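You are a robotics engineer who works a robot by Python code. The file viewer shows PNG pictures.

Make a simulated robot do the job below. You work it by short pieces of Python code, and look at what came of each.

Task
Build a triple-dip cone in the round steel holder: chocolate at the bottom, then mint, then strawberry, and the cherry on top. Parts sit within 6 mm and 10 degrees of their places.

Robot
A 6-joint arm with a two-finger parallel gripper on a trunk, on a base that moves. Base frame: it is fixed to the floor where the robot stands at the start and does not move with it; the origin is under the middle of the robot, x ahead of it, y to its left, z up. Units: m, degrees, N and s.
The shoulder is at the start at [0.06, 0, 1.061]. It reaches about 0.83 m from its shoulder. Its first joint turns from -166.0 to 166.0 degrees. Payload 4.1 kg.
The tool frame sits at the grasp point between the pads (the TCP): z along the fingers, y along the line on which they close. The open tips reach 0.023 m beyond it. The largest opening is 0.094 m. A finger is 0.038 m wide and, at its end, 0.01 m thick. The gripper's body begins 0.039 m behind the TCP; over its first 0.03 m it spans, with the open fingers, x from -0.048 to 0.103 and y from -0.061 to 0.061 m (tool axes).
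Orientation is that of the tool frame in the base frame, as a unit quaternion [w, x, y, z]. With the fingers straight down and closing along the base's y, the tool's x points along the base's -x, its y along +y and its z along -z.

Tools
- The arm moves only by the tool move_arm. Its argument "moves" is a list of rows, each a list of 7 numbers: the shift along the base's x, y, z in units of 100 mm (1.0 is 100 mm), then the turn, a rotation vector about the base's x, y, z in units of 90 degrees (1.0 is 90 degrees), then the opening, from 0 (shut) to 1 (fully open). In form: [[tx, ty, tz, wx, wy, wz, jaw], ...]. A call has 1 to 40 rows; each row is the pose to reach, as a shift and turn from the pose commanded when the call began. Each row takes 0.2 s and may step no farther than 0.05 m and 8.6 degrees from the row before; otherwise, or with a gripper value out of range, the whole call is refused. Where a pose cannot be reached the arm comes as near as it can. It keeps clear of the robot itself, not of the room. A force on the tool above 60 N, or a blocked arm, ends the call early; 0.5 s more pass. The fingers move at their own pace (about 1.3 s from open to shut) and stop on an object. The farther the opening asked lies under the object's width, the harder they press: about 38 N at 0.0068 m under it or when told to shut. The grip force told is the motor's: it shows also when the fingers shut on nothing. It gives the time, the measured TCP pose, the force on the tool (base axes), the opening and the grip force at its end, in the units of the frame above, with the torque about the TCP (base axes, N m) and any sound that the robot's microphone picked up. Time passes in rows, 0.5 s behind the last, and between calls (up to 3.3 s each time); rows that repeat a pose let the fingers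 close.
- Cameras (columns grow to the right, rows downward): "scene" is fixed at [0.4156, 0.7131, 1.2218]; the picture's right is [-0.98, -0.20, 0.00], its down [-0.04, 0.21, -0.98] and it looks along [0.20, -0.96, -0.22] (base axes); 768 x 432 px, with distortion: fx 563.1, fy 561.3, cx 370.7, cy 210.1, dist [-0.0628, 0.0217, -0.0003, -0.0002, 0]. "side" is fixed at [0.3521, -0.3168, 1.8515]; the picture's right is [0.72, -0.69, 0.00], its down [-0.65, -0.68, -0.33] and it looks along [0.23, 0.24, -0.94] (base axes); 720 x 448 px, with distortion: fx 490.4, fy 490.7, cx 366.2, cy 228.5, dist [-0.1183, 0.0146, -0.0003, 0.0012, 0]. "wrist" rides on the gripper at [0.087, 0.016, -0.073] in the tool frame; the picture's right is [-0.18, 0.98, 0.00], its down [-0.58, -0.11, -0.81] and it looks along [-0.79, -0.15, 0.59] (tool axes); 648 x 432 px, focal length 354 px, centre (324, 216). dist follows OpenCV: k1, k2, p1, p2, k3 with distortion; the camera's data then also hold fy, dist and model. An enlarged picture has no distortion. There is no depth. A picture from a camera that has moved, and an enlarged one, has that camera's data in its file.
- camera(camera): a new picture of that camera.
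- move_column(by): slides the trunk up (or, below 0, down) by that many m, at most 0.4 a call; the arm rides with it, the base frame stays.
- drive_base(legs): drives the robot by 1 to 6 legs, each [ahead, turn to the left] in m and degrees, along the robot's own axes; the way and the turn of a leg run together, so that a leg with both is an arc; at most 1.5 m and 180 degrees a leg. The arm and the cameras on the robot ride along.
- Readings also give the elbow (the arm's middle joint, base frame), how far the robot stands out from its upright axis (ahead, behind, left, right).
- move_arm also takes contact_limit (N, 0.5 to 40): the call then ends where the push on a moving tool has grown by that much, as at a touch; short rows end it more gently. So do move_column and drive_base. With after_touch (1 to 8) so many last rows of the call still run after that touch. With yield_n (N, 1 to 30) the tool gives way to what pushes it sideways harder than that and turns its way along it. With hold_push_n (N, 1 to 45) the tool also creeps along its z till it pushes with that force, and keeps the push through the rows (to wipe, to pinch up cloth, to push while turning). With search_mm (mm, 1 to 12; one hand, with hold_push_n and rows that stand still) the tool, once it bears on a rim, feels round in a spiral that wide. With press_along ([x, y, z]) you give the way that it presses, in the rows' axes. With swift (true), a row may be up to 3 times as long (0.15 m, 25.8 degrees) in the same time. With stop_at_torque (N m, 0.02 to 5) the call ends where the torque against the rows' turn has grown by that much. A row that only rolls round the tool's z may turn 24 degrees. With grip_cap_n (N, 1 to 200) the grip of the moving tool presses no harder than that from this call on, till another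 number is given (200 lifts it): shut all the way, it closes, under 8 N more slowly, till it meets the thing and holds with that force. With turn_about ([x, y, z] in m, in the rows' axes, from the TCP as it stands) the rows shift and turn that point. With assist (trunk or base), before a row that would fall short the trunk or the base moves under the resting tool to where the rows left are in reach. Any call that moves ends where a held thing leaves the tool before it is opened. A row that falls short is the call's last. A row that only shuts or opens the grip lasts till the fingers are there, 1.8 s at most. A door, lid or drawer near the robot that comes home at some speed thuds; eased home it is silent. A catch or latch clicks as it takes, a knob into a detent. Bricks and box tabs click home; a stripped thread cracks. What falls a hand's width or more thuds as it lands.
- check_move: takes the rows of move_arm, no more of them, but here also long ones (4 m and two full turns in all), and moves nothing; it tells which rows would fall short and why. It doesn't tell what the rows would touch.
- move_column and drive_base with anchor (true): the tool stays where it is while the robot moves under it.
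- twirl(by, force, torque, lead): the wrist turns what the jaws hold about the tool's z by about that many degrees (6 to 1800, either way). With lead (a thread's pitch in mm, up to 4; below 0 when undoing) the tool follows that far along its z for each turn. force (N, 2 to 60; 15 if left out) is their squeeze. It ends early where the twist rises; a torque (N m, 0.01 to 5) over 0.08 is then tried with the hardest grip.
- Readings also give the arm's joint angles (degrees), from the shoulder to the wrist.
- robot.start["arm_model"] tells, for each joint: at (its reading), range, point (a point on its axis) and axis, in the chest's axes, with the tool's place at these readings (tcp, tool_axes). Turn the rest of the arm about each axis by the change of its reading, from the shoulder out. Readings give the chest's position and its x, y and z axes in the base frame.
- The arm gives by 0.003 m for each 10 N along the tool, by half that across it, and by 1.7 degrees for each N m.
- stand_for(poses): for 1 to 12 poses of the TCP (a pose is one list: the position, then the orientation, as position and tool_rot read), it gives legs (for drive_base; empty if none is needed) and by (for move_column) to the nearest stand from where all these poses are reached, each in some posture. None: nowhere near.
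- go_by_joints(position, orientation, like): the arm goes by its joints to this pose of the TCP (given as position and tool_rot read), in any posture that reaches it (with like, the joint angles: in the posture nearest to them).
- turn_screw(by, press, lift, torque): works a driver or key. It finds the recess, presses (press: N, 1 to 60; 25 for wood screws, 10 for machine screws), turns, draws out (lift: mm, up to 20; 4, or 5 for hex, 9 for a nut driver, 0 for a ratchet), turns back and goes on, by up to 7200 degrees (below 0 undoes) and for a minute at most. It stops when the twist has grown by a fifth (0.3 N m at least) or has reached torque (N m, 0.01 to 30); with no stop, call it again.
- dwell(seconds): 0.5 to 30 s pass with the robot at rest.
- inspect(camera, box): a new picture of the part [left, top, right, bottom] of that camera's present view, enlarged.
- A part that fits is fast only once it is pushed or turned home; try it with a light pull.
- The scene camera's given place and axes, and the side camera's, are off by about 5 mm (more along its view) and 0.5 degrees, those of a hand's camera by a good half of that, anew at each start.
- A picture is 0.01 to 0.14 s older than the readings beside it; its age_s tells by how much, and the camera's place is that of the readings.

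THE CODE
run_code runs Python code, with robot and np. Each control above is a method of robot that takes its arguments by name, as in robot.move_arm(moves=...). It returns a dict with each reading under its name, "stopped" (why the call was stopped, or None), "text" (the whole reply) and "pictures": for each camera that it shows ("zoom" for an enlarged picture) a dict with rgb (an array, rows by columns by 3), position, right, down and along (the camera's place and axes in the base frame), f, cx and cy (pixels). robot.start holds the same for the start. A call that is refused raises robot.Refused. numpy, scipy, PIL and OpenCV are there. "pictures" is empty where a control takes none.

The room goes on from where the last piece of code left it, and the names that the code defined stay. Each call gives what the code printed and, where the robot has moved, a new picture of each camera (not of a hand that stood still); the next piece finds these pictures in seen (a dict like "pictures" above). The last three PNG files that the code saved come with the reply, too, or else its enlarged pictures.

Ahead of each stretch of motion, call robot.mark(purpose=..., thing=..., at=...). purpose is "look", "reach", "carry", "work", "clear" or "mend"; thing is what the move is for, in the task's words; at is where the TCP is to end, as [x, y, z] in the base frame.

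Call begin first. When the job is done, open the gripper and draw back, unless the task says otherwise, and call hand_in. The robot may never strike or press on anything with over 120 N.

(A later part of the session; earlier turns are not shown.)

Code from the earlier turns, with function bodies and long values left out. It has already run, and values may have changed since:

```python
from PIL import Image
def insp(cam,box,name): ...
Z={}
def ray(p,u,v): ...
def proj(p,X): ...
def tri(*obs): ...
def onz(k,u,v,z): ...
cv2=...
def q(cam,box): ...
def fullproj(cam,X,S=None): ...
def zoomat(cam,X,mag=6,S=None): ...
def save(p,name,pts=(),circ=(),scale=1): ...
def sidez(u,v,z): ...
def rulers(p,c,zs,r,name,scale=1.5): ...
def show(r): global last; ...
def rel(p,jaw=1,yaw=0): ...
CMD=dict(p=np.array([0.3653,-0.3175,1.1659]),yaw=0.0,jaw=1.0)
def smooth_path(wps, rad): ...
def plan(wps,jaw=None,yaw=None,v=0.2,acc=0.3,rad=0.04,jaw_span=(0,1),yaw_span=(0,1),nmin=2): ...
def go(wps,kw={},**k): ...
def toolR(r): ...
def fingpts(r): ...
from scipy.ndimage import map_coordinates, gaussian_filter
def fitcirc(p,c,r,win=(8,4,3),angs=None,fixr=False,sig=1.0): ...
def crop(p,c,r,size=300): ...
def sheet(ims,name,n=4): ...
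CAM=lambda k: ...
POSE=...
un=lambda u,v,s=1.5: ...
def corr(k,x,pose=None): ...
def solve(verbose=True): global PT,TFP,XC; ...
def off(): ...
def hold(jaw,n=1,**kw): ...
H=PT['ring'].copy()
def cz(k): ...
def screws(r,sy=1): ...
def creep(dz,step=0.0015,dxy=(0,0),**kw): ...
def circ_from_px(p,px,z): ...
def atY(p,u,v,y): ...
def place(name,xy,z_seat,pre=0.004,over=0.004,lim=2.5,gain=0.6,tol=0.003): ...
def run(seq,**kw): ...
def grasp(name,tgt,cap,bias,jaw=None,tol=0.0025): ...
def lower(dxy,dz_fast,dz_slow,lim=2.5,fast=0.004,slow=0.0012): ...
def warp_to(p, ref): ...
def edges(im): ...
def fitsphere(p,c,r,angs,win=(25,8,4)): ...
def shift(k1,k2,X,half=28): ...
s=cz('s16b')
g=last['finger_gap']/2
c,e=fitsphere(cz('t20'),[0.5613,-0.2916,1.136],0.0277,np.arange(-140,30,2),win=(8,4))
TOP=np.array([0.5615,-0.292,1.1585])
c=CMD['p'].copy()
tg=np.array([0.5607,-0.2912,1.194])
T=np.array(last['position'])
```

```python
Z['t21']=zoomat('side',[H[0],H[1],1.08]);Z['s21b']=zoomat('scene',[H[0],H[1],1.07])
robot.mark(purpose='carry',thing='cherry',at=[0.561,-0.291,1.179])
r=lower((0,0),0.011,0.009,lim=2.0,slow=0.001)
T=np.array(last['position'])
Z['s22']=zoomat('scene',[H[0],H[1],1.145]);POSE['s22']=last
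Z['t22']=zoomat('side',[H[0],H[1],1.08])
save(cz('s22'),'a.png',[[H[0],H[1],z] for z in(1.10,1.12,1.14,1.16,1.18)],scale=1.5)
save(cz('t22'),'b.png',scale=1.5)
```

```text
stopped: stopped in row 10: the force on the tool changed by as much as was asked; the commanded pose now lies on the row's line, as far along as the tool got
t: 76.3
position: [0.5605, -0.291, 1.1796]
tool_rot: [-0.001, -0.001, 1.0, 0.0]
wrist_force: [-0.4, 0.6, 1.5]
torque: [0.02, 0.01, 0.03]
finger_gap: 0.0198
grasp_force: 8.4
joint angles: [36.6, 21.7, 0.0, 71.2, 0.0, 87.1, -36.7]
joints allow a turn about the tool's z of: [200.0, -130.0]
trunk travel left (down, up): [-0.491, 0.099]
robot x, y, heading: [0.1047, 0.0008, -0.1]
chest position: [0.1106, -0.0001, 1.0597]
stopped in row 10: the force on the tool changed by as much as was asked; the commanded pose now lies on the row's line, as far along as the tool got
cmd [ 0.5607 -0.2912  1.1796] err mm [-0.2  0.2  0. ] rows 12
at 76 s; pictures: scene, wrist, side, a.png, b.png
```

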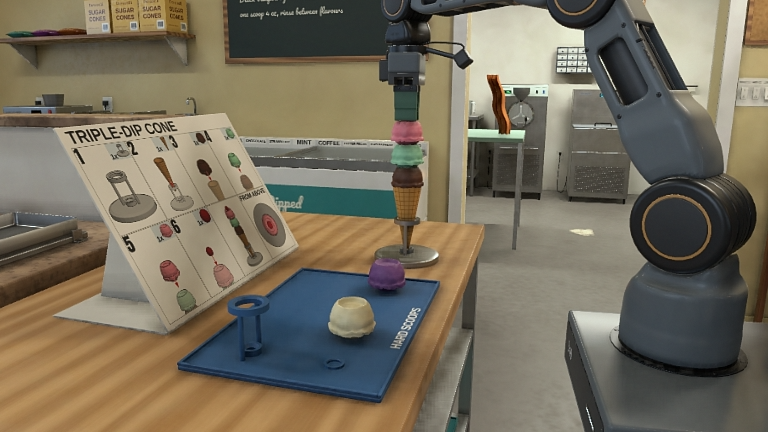

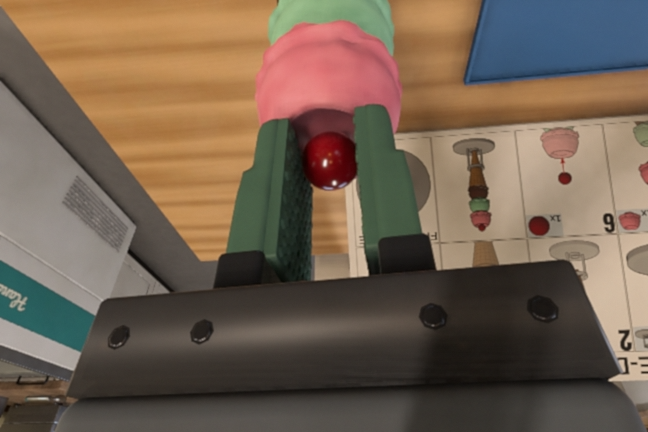

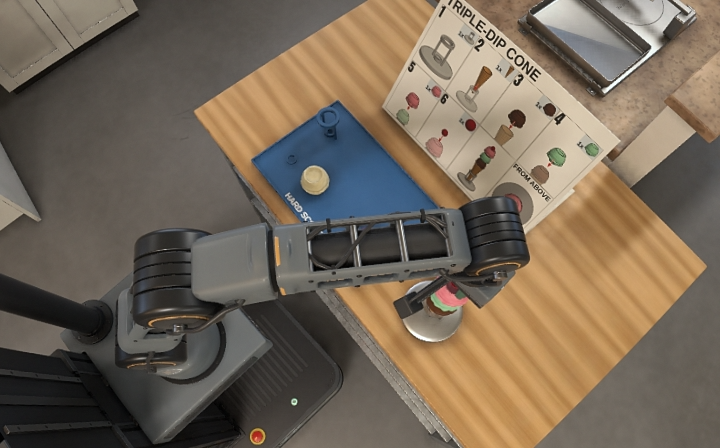

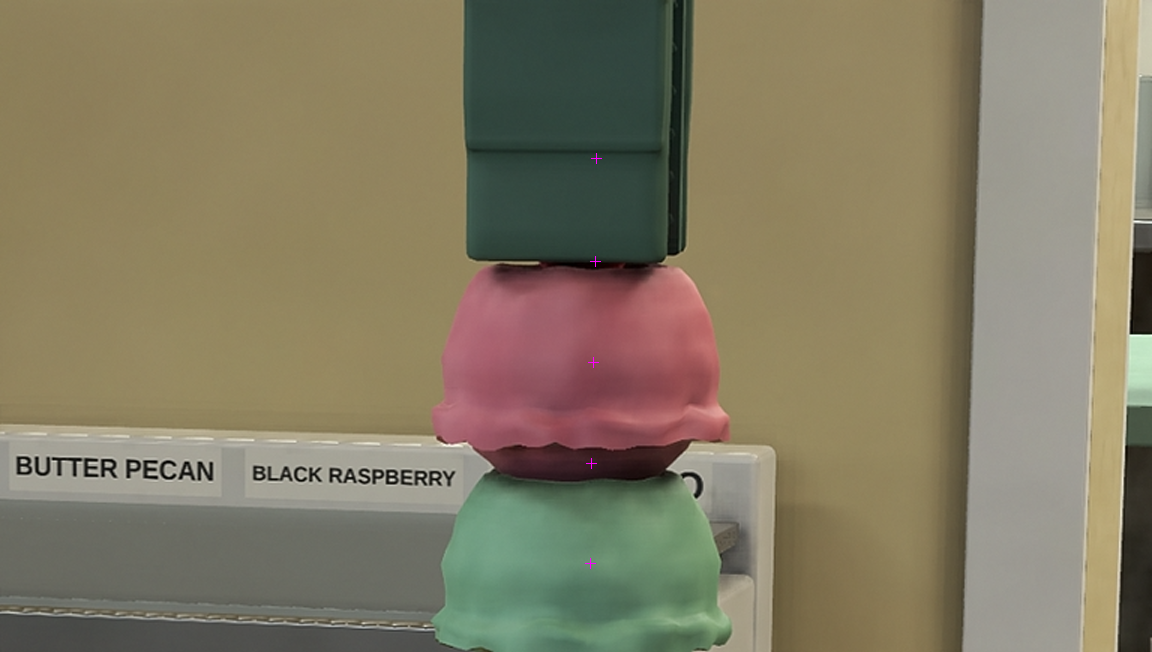

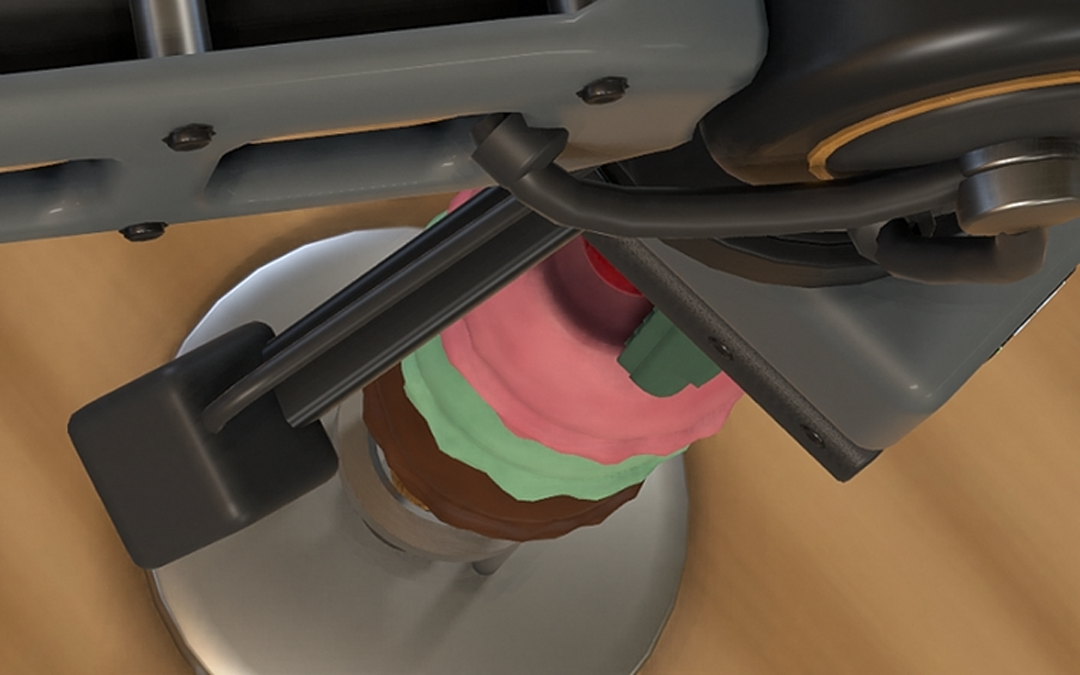

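```python
from scipy.optimize import minimize
def shiftm(k1,k2,uv,z,chan,half=22,rng=40):
    # shift of a colour outline between two side pictures, in mm at height z
    def mask(im):
        im=im.astype(float);R_,G_,B_=im[...,0],im[...,1],im[...,2]
        m={'pink':(R_-G_>45)&(B_>70)&(B_>G_-15),'mint':(G_-R_>8),'choc':(R_-G_>18)&(R_<115)&(B_<45)}[chan]
        return gaussian_filter(m.astype(np.float32),1.2)
    a=mask(np.asarray(Z[k1]['rgb']));b=mask(warp_to(Z[k2],Z[k1]));u,v=np.round(uv).astype(int)
    m=cv2.matchTemplate(b[v-half-rng:v+half+rng,u-2*half-rng:u+2*half+rng],a[v-half:v+half,u-2*half:u+2*half],cv2.TM_SQDIFF)
    m=cv2.resize(m,None,fx=5,fy=5,interpolation=cv2.INTER_CUBIC);l=cv2.minMaxLoc(m)[2]
    d=(np.array(l)+.5)/5-.5-rng; return ((onz(cz(k1),u+d[0],v+d[1],z)-onz(cz(k1),u,v,z))*1000)[:2].round(1)
def report(k2):
    for ch,uv,z,base in[('choc',un(545,535),1.045,(1.3,-2.6)),('mint',un(545,497),1.086,(2.6,-3.6)),('pink',un(600,458),1.127,(3.6,-5.1))]:
        d=shiftm('t22',k2,uv,z,ch,half=14 if ch!='pink' else 18); print(ch,'shift',d,'-> offset from axis',(d+base).round(1),round(np.hypot(*(d+base)),1))
report('t21')
robot.mark(purpose='mend',thing='leaning cone',at=[0.557,-0.2855,1.179])
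c=CMD['p'].copy(); d=np.array([-0.0035,0.0055,0])
seq=[(c.copy(),0,CMD['jaw'])]+[(c+d*s,0,CMD['jaw']) for s in(0.08,0.22,0.4,0.6,0.78,0.92,1.0)]
r=run(seq,hold_push_n=1.5)
Z['t23']=zoomat('side',[H[0],H[1],1.08]);Z['s23']=zoomat('scene',[H[0],H[1],1.145])
report('t23')
save(cz('s23'),'a.png',[[H[0],H[1],z] for z in(1.10,1.12,1.14,1.16,1.18)],scale=1.5)
save(cz('t23'),'b.png',scale=1.5)
```

```text
choc shift [ 0.2 -0.1] -> offset from axis [ 1.5 -2.7] 3.1
mint shift [0. 0.] -> offset from axis [ 2.6 -3.6] 4.4
pink shift [0. 0.] -> offset from axis [ 3.6 -5.1] 6.2
stopped: None
t: 78.0
position: [0.5575, -0.285, 1.1786]
tool_rot: [-0.001, -0.001, 1.0, 0.0]
wrist_force: [1.3, -0.5, 0.6]
torque: [0.0, 0.03, -0.01]
finger_gap: 0.0198
grasp_force: 8.8
joint angles: [36.3, 20.6, 0.0, 72.8, 0.0, 86.6, -36.4]
joints allow a turn about the tool's z of: [200.0, -130.0]
trunk travel left (down, up): [-0.491, 0.099]
robot x, y, heading: [0.1047, 0.0008, -0.1]
chest position: [0.1106, -0.0001, 1.0597]
cmd [ 0.5572 -0.2857  1.1796] err mm [ 0.3  0.7 -1. ] rows 8
choc shift [-1.6  2.5] -> offset from axis [-0.3 -0.1] 0.3
mint shift [-2.1  3.4] -> offset from axis [ 0.5 -0.2] 0.5
pink shift [-2.5  4. ] -> offset from axis [ 1.1 -1.1] 1.6
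at 78 s; pictures: scene, wrist, side, a.png, b.png
```

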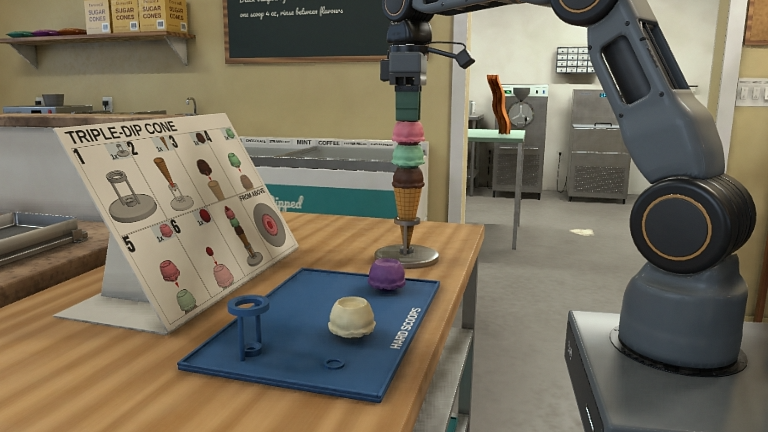

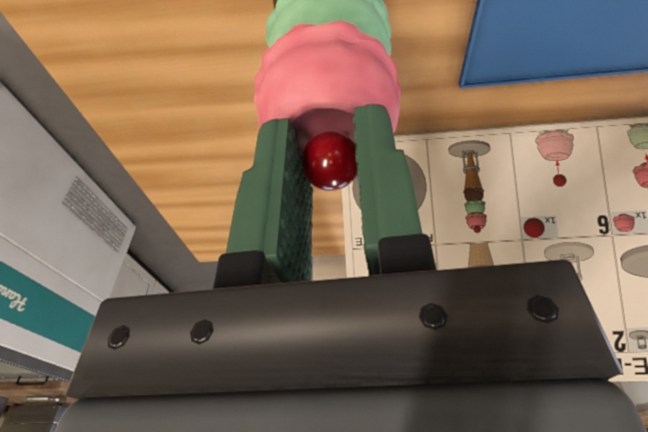

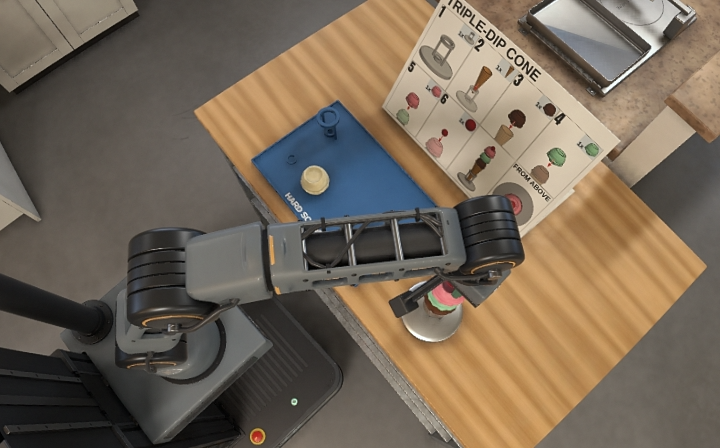

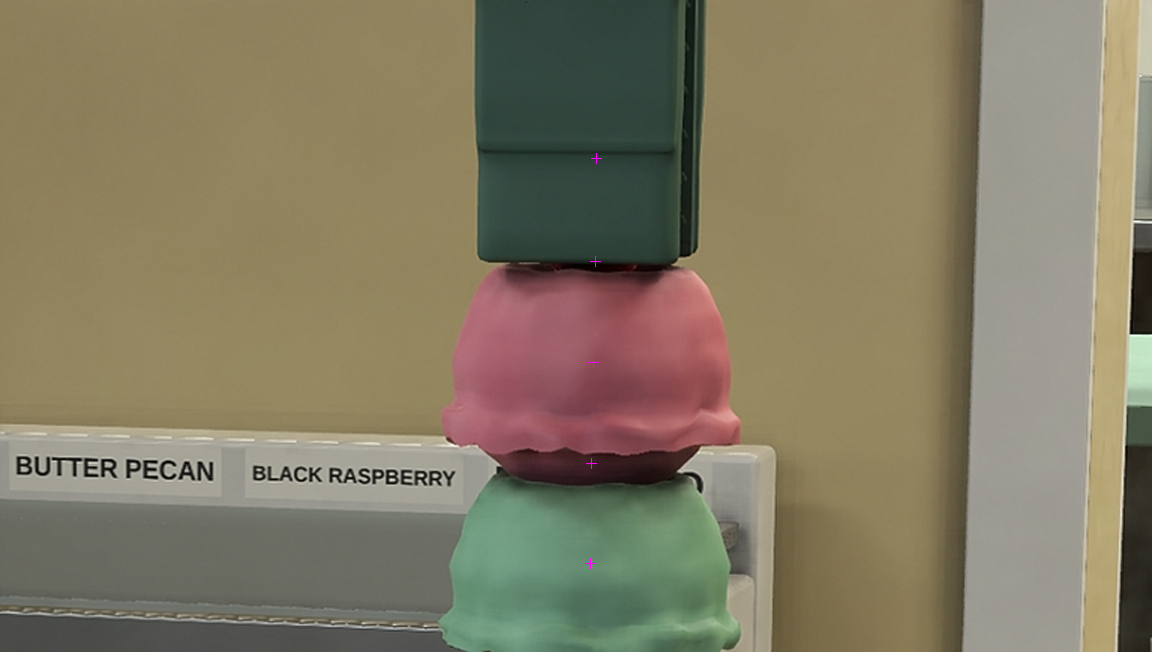

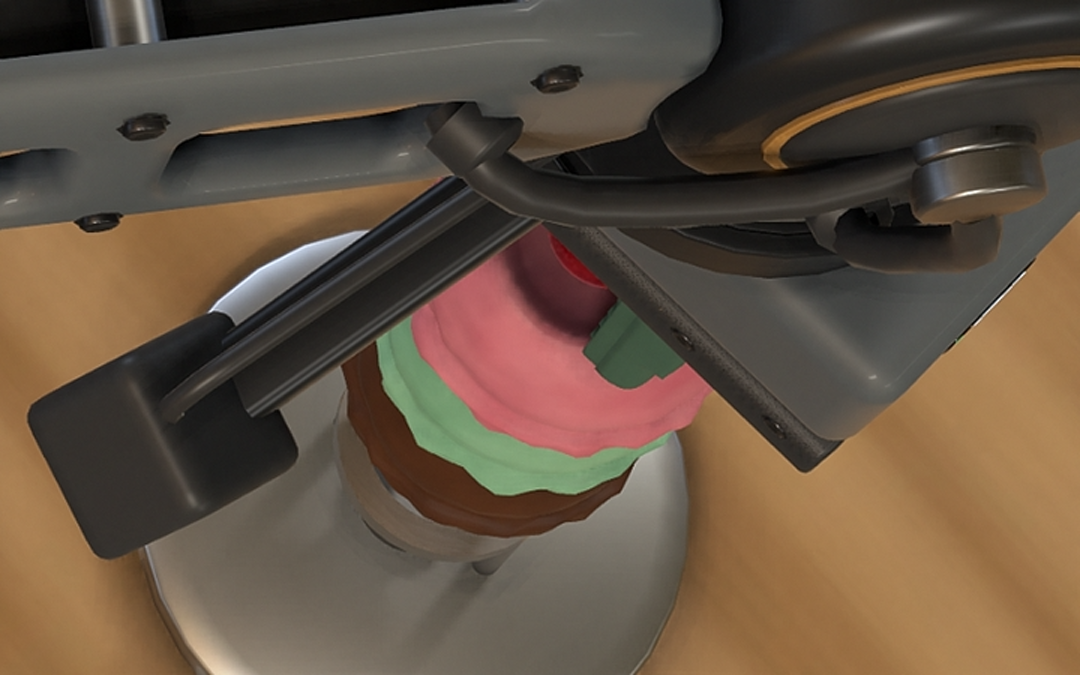

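```python
robot.mark(purpose='mend',thing='leaning cone',at=[0.5556,-0.2827,1.179])
c=CMD['p'].copy(); d=np.array([-0.0018,0.0028,0])
seq=[(c+d*s,0,CMD['jaw']) for s in(0.12,0.35,0.62,0.86,1.0)]
r=run(seq,hold_push_n=1.5)
Z['t24']=zoomat('side',[H[0],H[1],1.08]);Z['s24']=zoomat('scene',[H[0],H[1],1.145])
report('t24')
save(cz('s24'),'a.png',[[H[0],H[1],z] for z in(1.10,1.12,1.14,1.16,1.18)],scale=1.5)
save(cz('t24'),'b.png',scale=1.5)
```

```text
stopped: None
t: 79.2
position: [0.556, -0.2816, 1.179]
tool_rot: [-0.001, -0.001, 1.0, 0.0]
wrist_force: [0.3, 0.2, 0.5]
torque: [0.03, 0.03, -0.02]
finger_gap: 0.0198
grasp_force: 8.5
joint angles: [36.2, 19.8, 0.0, 73.8, 0.0, 86.3, -36.2]
joints allow a turn about the tool's z of: [200.0, -130.0]
trunk travel left (down, up): [-0.491, 0.099]
robot x, y, heading: [0.1047, 0.0008, -0.1]
chest position: [0.1106, -0.0001, 1.0597]
cmd [ 0.5554 -0.2829  1.1796] err mm [ 0.6  1.3 -0.6] rows 5
choc shift [-2.4  3.3] -> offset from axis [-1.1  0.7] 1.3
mint shift [-3.4  5. ] -> offset from axis [-0.8  1.4] 1.6
pink shift [-4.2  6.5] -> offset from axis [-0.6  1.4] 1.5
at 79 s; pictures: scene, wrist, side, a.png, b.png
```

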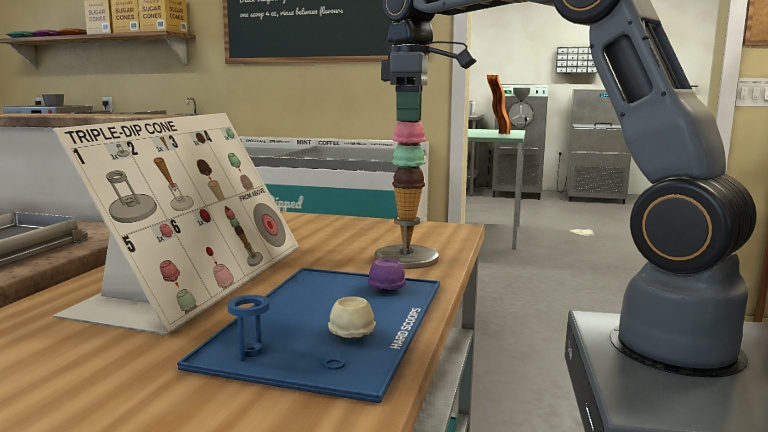

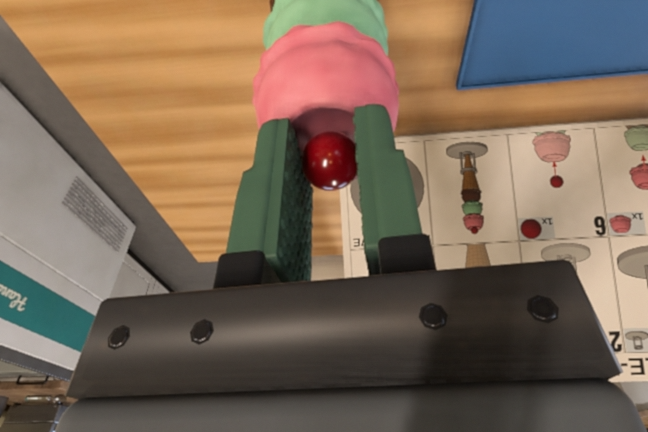

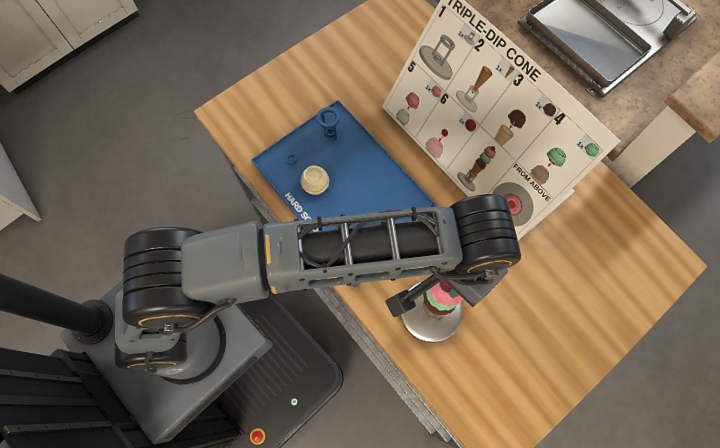

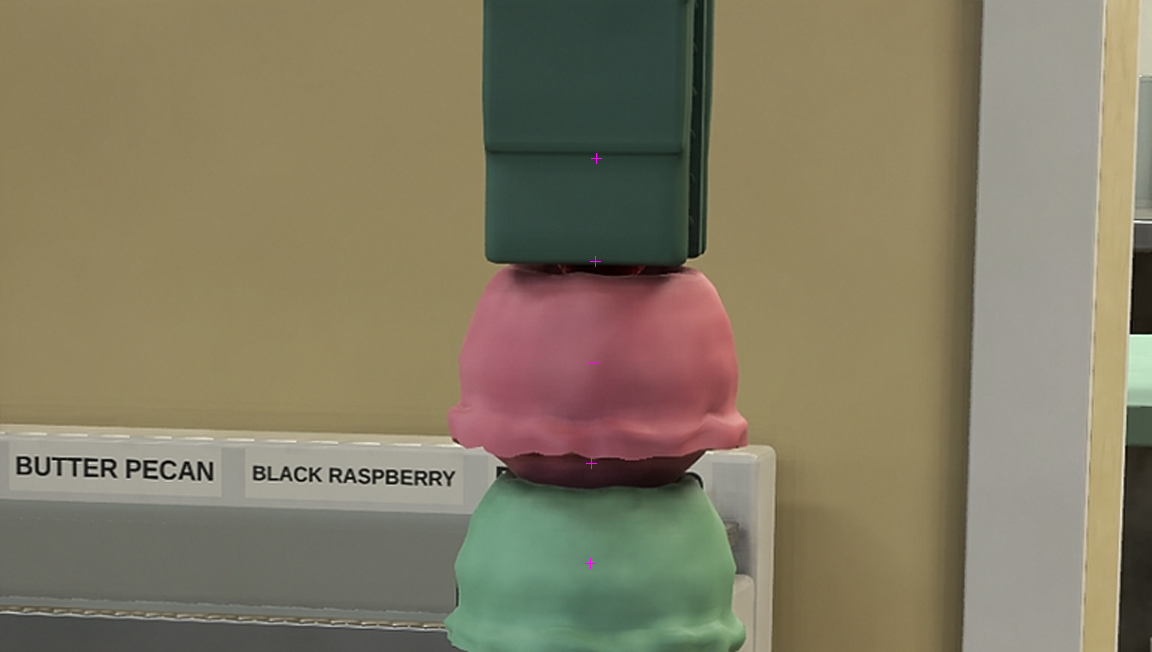

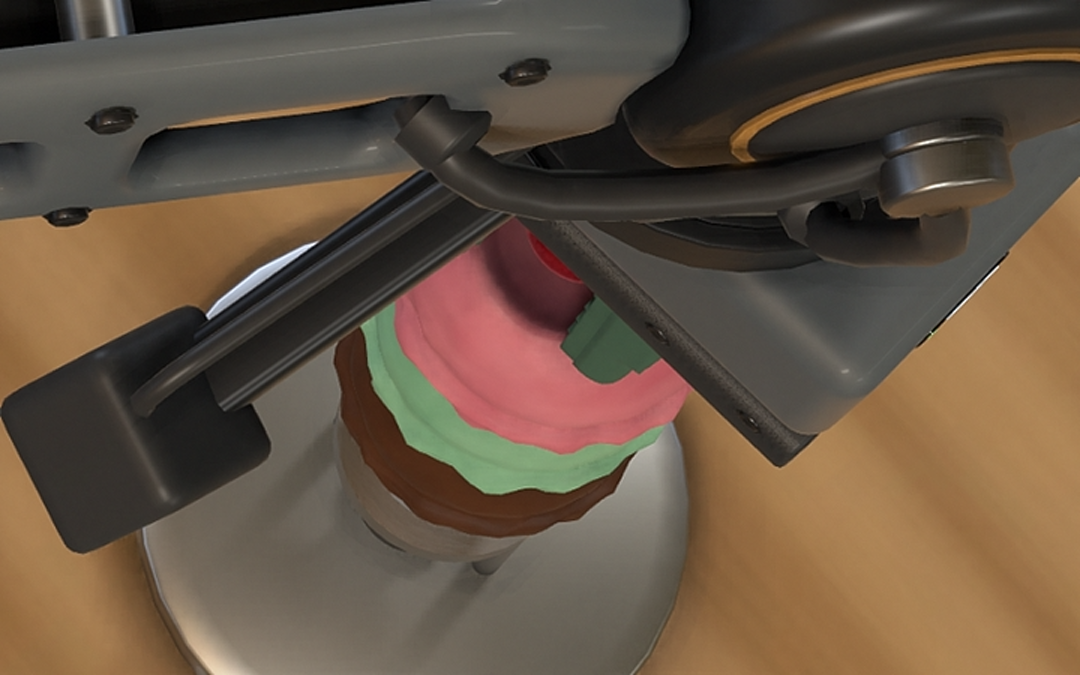

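```python
robot.mark(purpose='clear',thing='cherry',at=[0.5555,-0.283,1.225])
c=CMD['p'].copy()
seq=[(c+[0,0,0.0004],0,0.4),(c+[0,0,0.0005],0,0.4),(c+[0,0,0.0005],0,0.4),(c+[0,0,0.002],0,0.42),(c+[0,0,0.007],0,0.46),(c+[0,0,0.016],0,0.52),(c+[0,0,0.027],0,0.58),(c+[0,0,0.036],0,0.64),(c+[0,0,0.04],0,0.7)]
r=run(seq)
Z['t25']=zoomat('side',[H[0],H[1],1.08]);Z['s25']=zoomat('scene',[H[0],H[1],1.145]);Z['w25']=q('wrist',[230,10,440,170])
report('t25')
save(cz('s25'),'a.png',[[H[0],H[1],z] for z in(1.10,1.12,1.14,1.16,1.18)],scale=1.5)
save(cz('t25'),'b.png',scale=1.5)
save(cz('w25'),'c.png',[[H[0],H[1],1.165]],circ=[([H[0],H[1],1.1585],0.018)],scale=1.5)
```

```text
stopped: None
t: 81.8
position: [0.5546, -0.2822, 1.2183]
tool_rot: [-0.001, -0.001, 1.0, 0.0]
wrist_force: [-0.3, -1.2, -0.5]
torque: [0.01, 0.01, 0.02]
finger_gap: 0.0663
grasp_force: 0.0
joint angles: [36.2, 20.6, 0.0, 66.2, -0.1, 93.2, -36.3]
joints allow a turn about the tool's z of: [200.0, -130.0]
trunk travel left (down, up): [-0.491, 0.099]
robot x, y, heading: [0.1047, 0.0008, -0.1]
chest position: [0.1107, -0.0001, 1.0597]
cmd [ 0.5554 -0.2829  1.2196] err mm [-0.8  0.7 -1.3] rows 9
choc shift [-1.  0.] -> offset from axis [ 0.3 -2.6] 2.6
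mint shift [-1.5  0.3] -> offset from axis [ 1.1 -3.3] 3.5
pink shift [-1.9  0.5] -> offset from axis [ 1.7 -4.6] 4.9
at 82 s; pictures: scene, wrist, side, a.png, b.png, c.png
```

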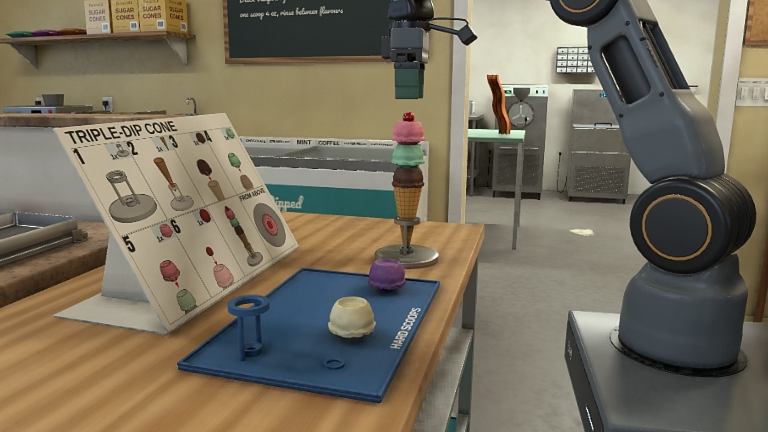

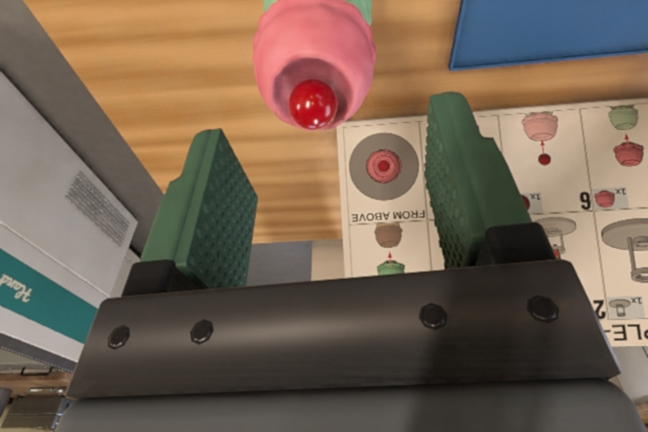

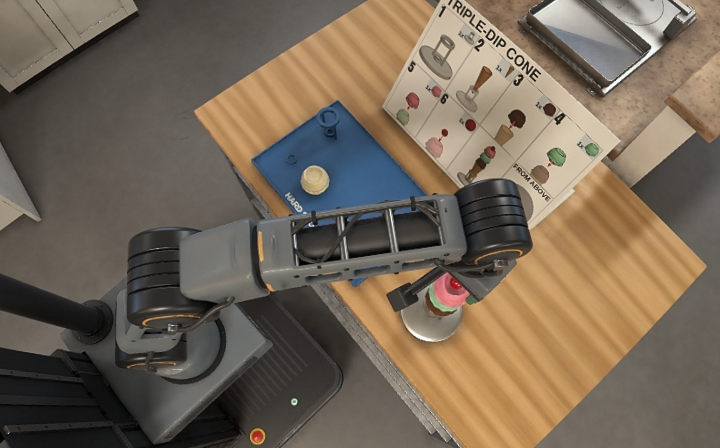

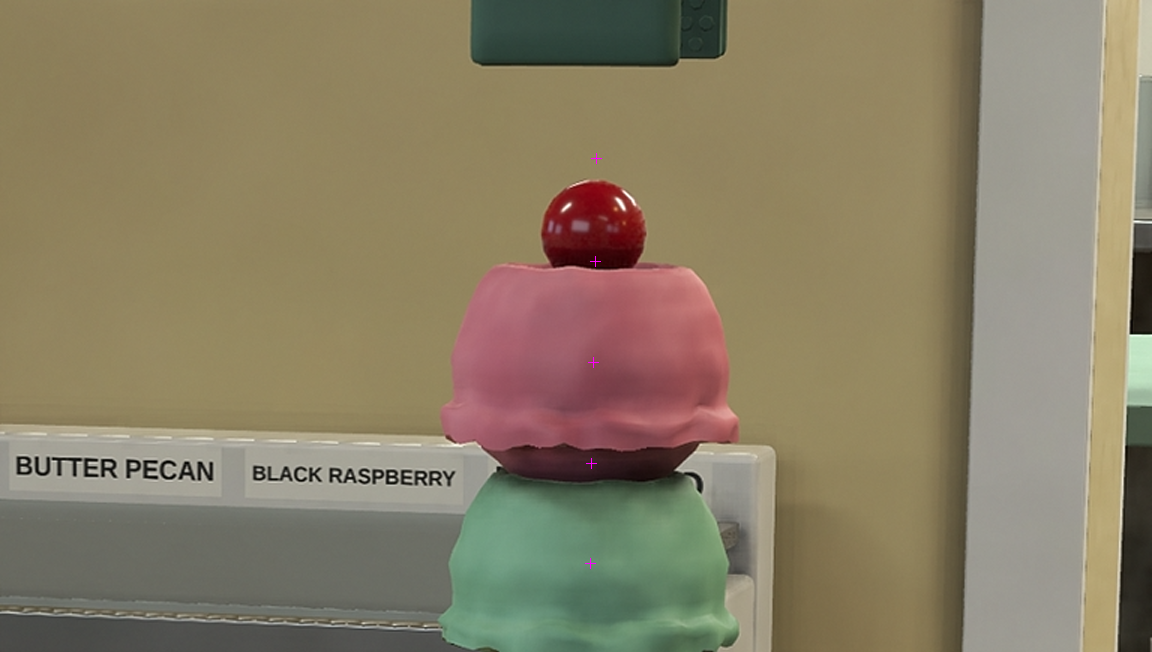

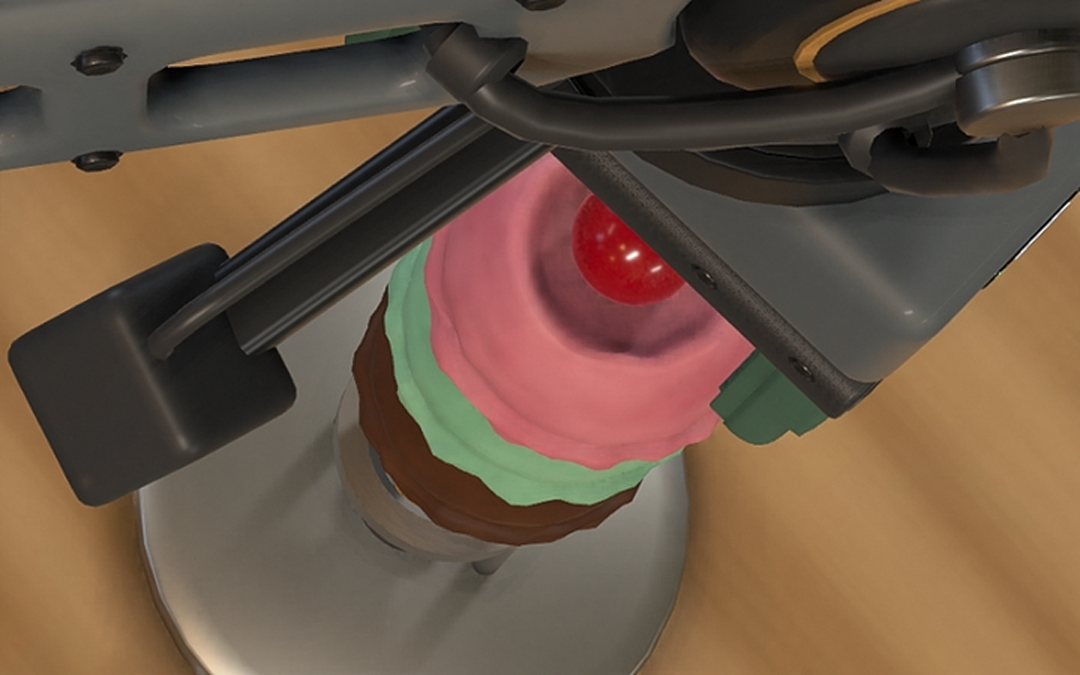

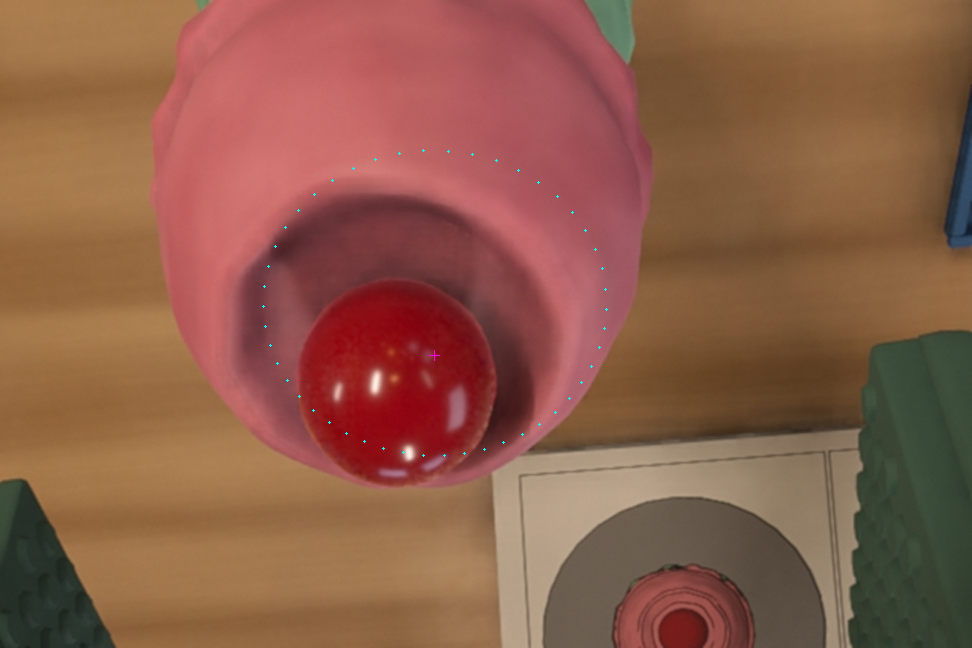

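```python
def cherry(ks,kt,angs=np.arange(20,240,3)):
    s=cz(ks);im=np.asarray(s['rgb']).astype(float)
    c0=np.array([0.5585,-0.291,1.1655])
    # side: outline fit at the known height; scene: outline fit across the view
    c,e=fitsphere(cz(kt),c0,0.0103,angs,win=(14,6,3))
    m=(im[...,0]>1.9*im[...,1])&(im[...,0]>70);u,v=proj(s,c0).round().astype(int);row=m[v-3:v+3].mean(0)>.5;xs=np.where(row)[0]
    top=np.where(m[:,int(xs.mean())-8:int(xs.mean())+8].mean(1)>.3)[0][0]
    X=atY(s,(xs[0]+xs[-1])/2,v,c[1]);zt=atY(s,xs.mean(),top-.5,c[1])[2]
    print('cherry side',((c-H)[:2]*1000).round(1),'res',round(e,2),'scene x',round((X[0]-H[0])*1000,1),'width',len(xs),'top z',zt); return c
c=cherry('s25','t25',np.arange(60,220,3))
save(cz('t25'),'a.png',[c],scale=1.5)
Z['s25b']=zoomat('scene',[H[0],H[1],1.04],mag=2.6);save(cz('s25b'),'b.png',[[H[0],H[1],z] for z in np.arange(0.93,1.19,0.02)],scale=1.5)
```

```text
cherry side [ 1.2 -4.9] res 0.29 scene x 1.1 width 52 top z 1.1754
at 82 s; pictures: a.png, b.png
```

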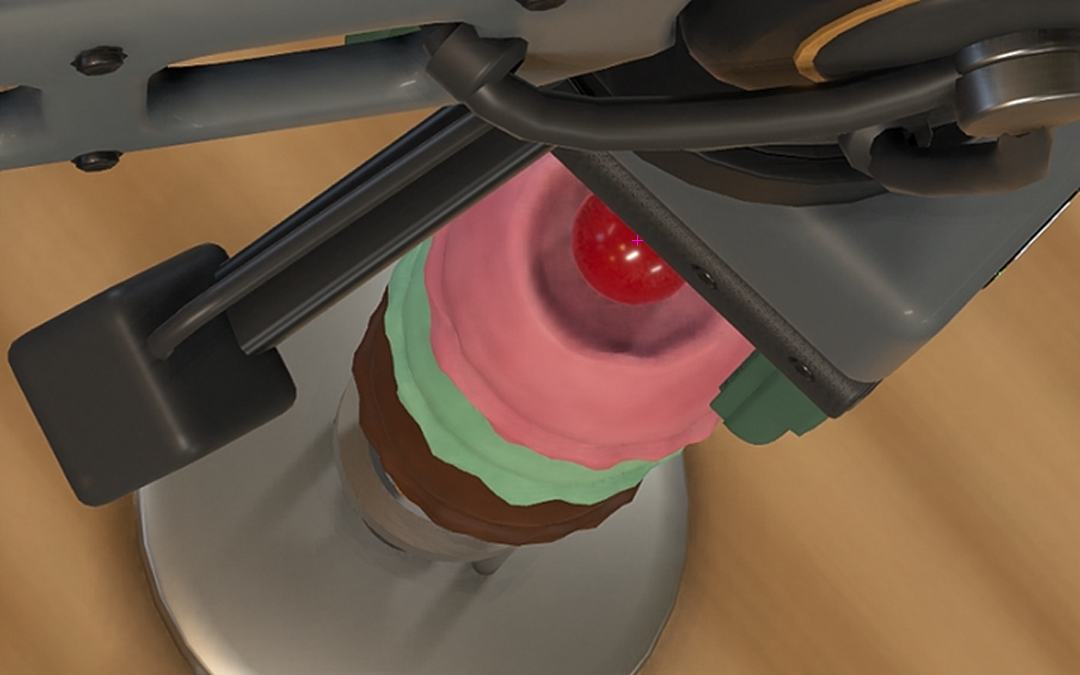

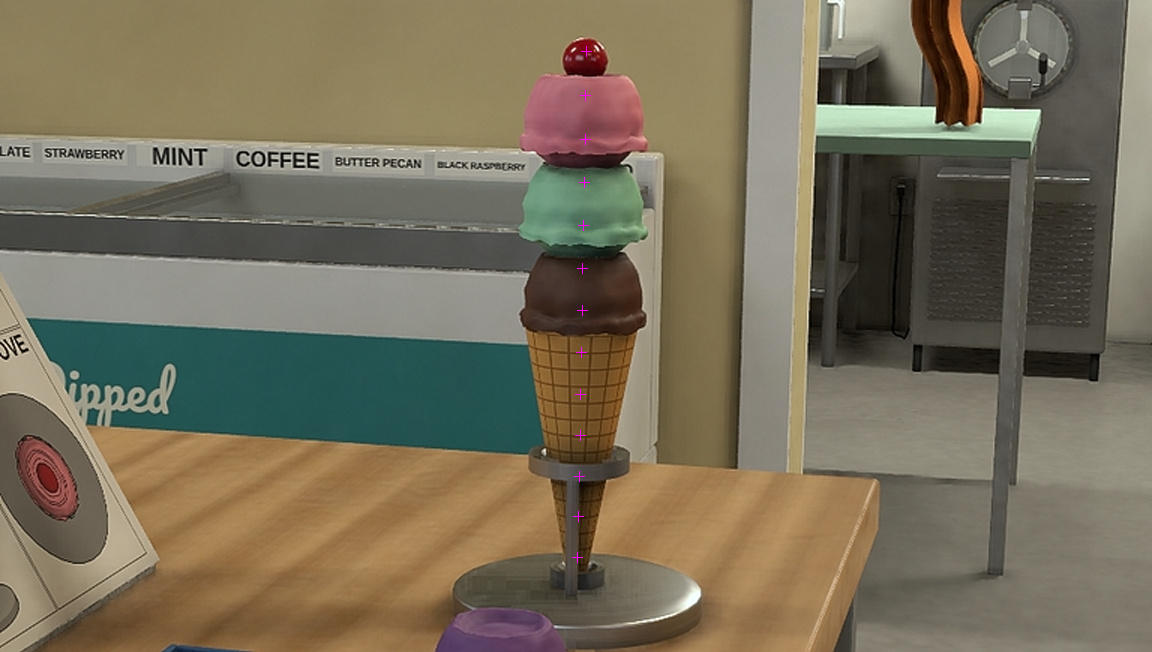

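```python
p=cz('t_holder')
out={}
for n,z,r0,angs in[('ring outer',0.9813,0.0239,None),('ring chamfer',0.9813,0.018,None),('low chamfer',0.9253,0.0094,np.arange(-110,110,2)),('low bore',0.9213,0.0054,np.arange(-110,110,2)),('low outer',0.9253,0.0128,np.arange(-80,80,2)),('base',0.912,0.0597,None)]:
    c,rr,e,m=fitcirc(p,[H[0],H[1],z],r0,win=(4,2.5,2),angs=angs,sig=0.8); print(n,((c-H)[:2]*1000).round(2),round(rr*1000,2),round(e,2),m); out[n]=crop(p,c,rr)
sheet(list(out.values()),'a.png',3)
```

```text
ring outer [-0.07 -0.04] 23.94 0.24 120
ring chamfer [-0.07 -0.04] 17.96 0.23 120
low chamfer [-0.21 -0.02] 9.56 0.24 105
low bore [-0.27 -0.06] 5.54 0.02 107
low outer [-0.22 -0.06] 12.94 0.15 75
base [0.25 0.01] 59.38 0.47 117
at 82 s; pictures: a.png
```

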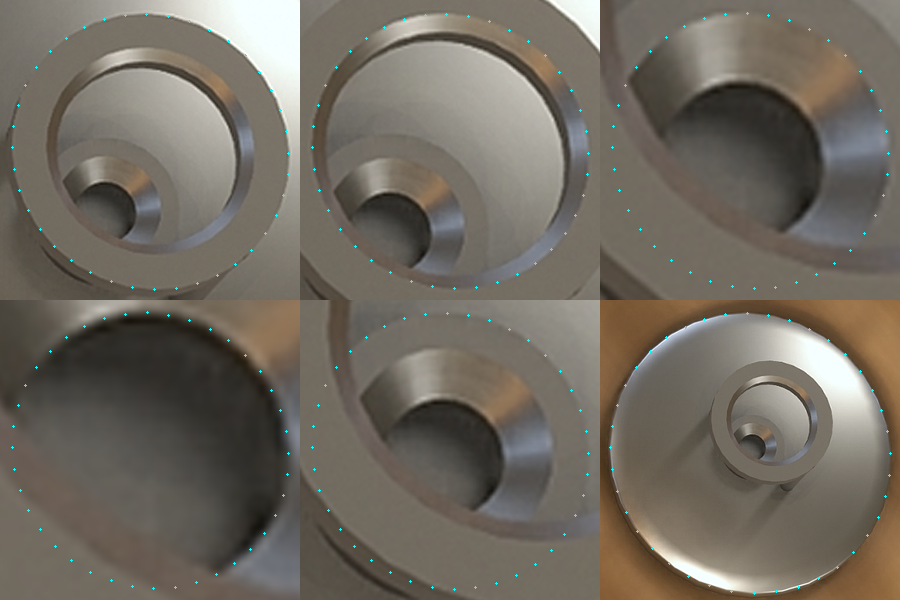

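```python
robot.mark(purpose='clear',thing='triple-dip cone',at=[0.41,-0.24,1.24])
c=CMD['p'].copy()
r=go([[c[0]-0.01,c[1],1.24],[0.41,-0.24,1.24]],jaw=1.0,v=0.15,acc=0.25,rad=0.02)
Z['t26']=zoomat('side',[H[0],H[1],1.08]);Z['s26']=zoomat('scene',[H[0],H[1],1.145])
report('t26'); c=cherry('s26','t26',np.arange(0,360,3))
cs,e=fitsphere(cz('t26'),[0.5594,-0.2911,1.136],0.0277,np.arange(-140,30,2),win=(8,4));print('strawberry',((cs-H)[:2]*1000).round(1))
save(cz('t26'),'a.png',[[H[0],H[1],1.1655]],scale=1.5)
```

```text
stopped: None
t: 83.9
position: [0.4105, -0.2394, 1.2386]
tool_rot: [0.0, -0.001, 1.0, 0.001]
wrist_force: [-0.2, 0.7, -0.5]
torque: [0.02, 0.03, -0.01]
finger_gap: 0.0942
grasp_force: 0.1
joint angles: [45.0, -6.1, 0.0, 95.4, 0.1, 90.8, -45.1]
joints allow a turn about the tool's z of: [210.0, -120.0]
trunk travel left (down, up): [-0.491, 0.099]
robot x, y, heading: [0.1047, 0.0008, -0.1]
chest position: [0.1105, -0.0, 1.0597]
cmd [ 0.41 -0.24  1.24] err mm [ 0.5  0.6 -1.4] rows 9
choc shift [-1.  0.] -> offset from axis [ 0.3 -2.6] 2.6
mint shift [-1.5  0.3] -> offset from axis [ 1.1 -3.3] 3.5
pink shift [-1.8  0.5] -> offset from axis [ 1.8 -4.6] 4.9
cherry side [ 1.2 -4.8] res 0.44 scene x 1.1 width 52 top z 1.1754
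strawberry [ 1.9 -4.6]
at 84 s; pictures: scene, wrist, side, a.png
```

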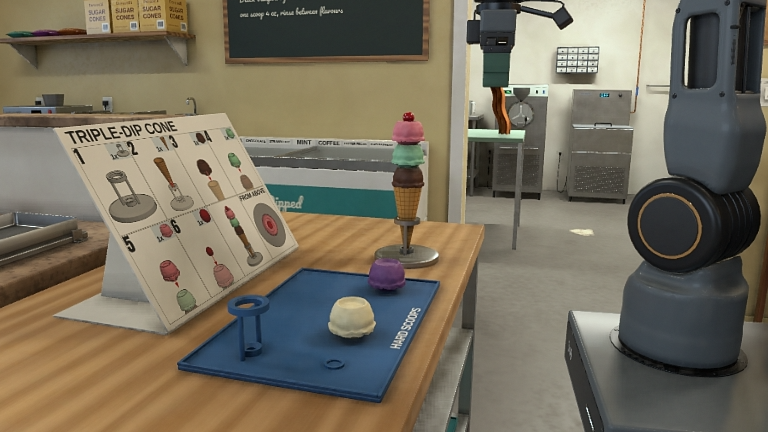

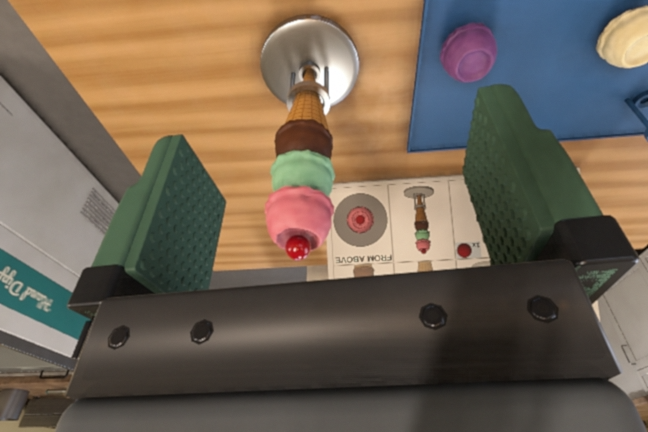

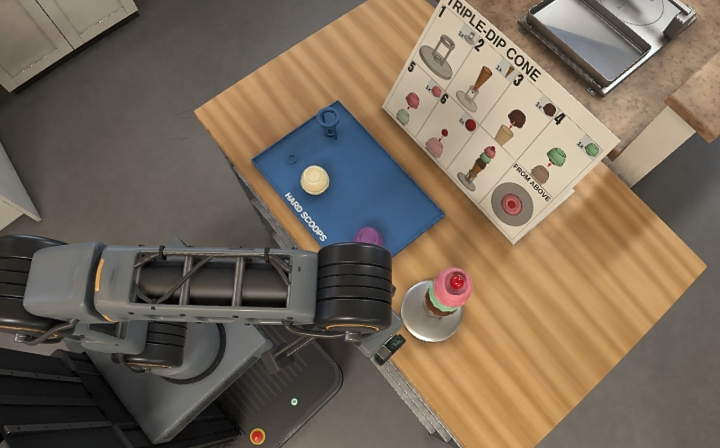

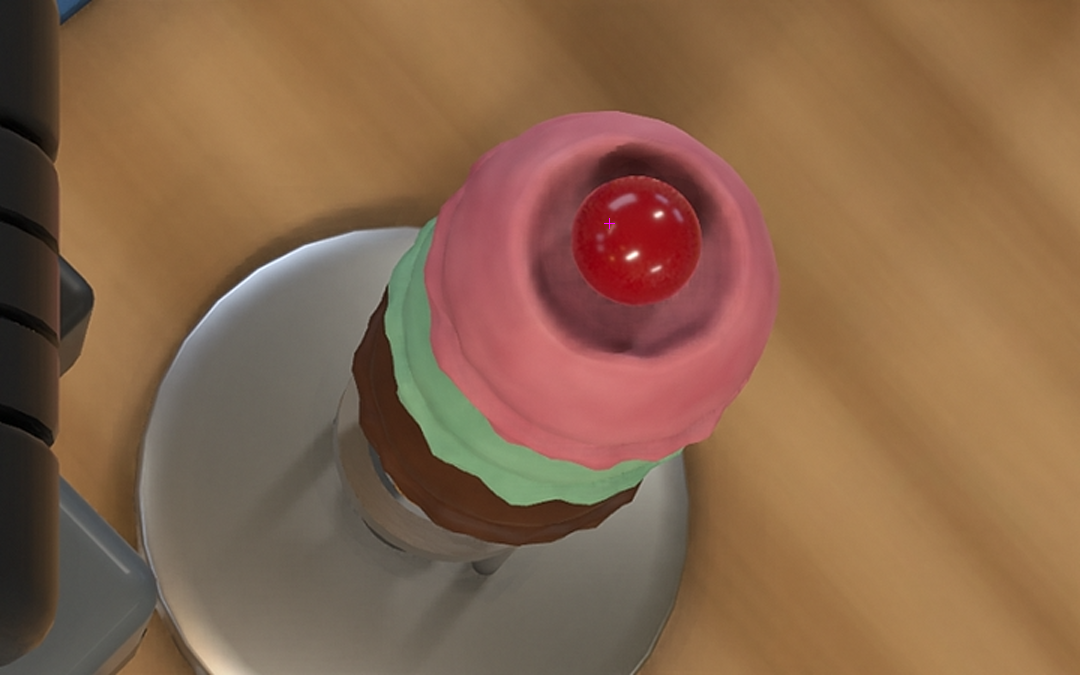

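```python
r=robot.dwell(seconds=4)
Z['t27']=zoomat('side',[H[0],H[1],1.08]);Z['s27']=zoomat('scene',[H[0],H[1],1.145])
report('t27'); c=cherry('s27','t27',np.arange(0,360,3))
a=np.asarray(robot.start['pictures']['scene']['rgb']).astype(float);b=np.asarray(robot.camera(camera='scene')['pictures']['scene']['rgb']).astype(float)
d=np.clip(np.abs(a-b).max(2)*3,0,255).astype('uint8')
Image.fromarray(cv2.resize(np.hstack([b.astype('uint8')[100:420,40:480],np.stack([d]*3,-1)[100:420,40:480]]),None,fx=1.5,fy=1.5)).save('a.png')
```

```text
choc shift [-1.  0.] -> offset from axis [ 0.3 -2.6] 2.6
mint shift [-1.5  0.3] -> offset from axis [ 1.1 -3.3] 3.5
pink shift [-1.9  0.5] -> offset from axis [ 1.7 -4.6] 4.9
cherry side [ 1.2 -4.8] res 0.45 scene x 1.1 width 53 top z 1.1754
at 88 s; pictures: scene, wrist, side, a.png
```

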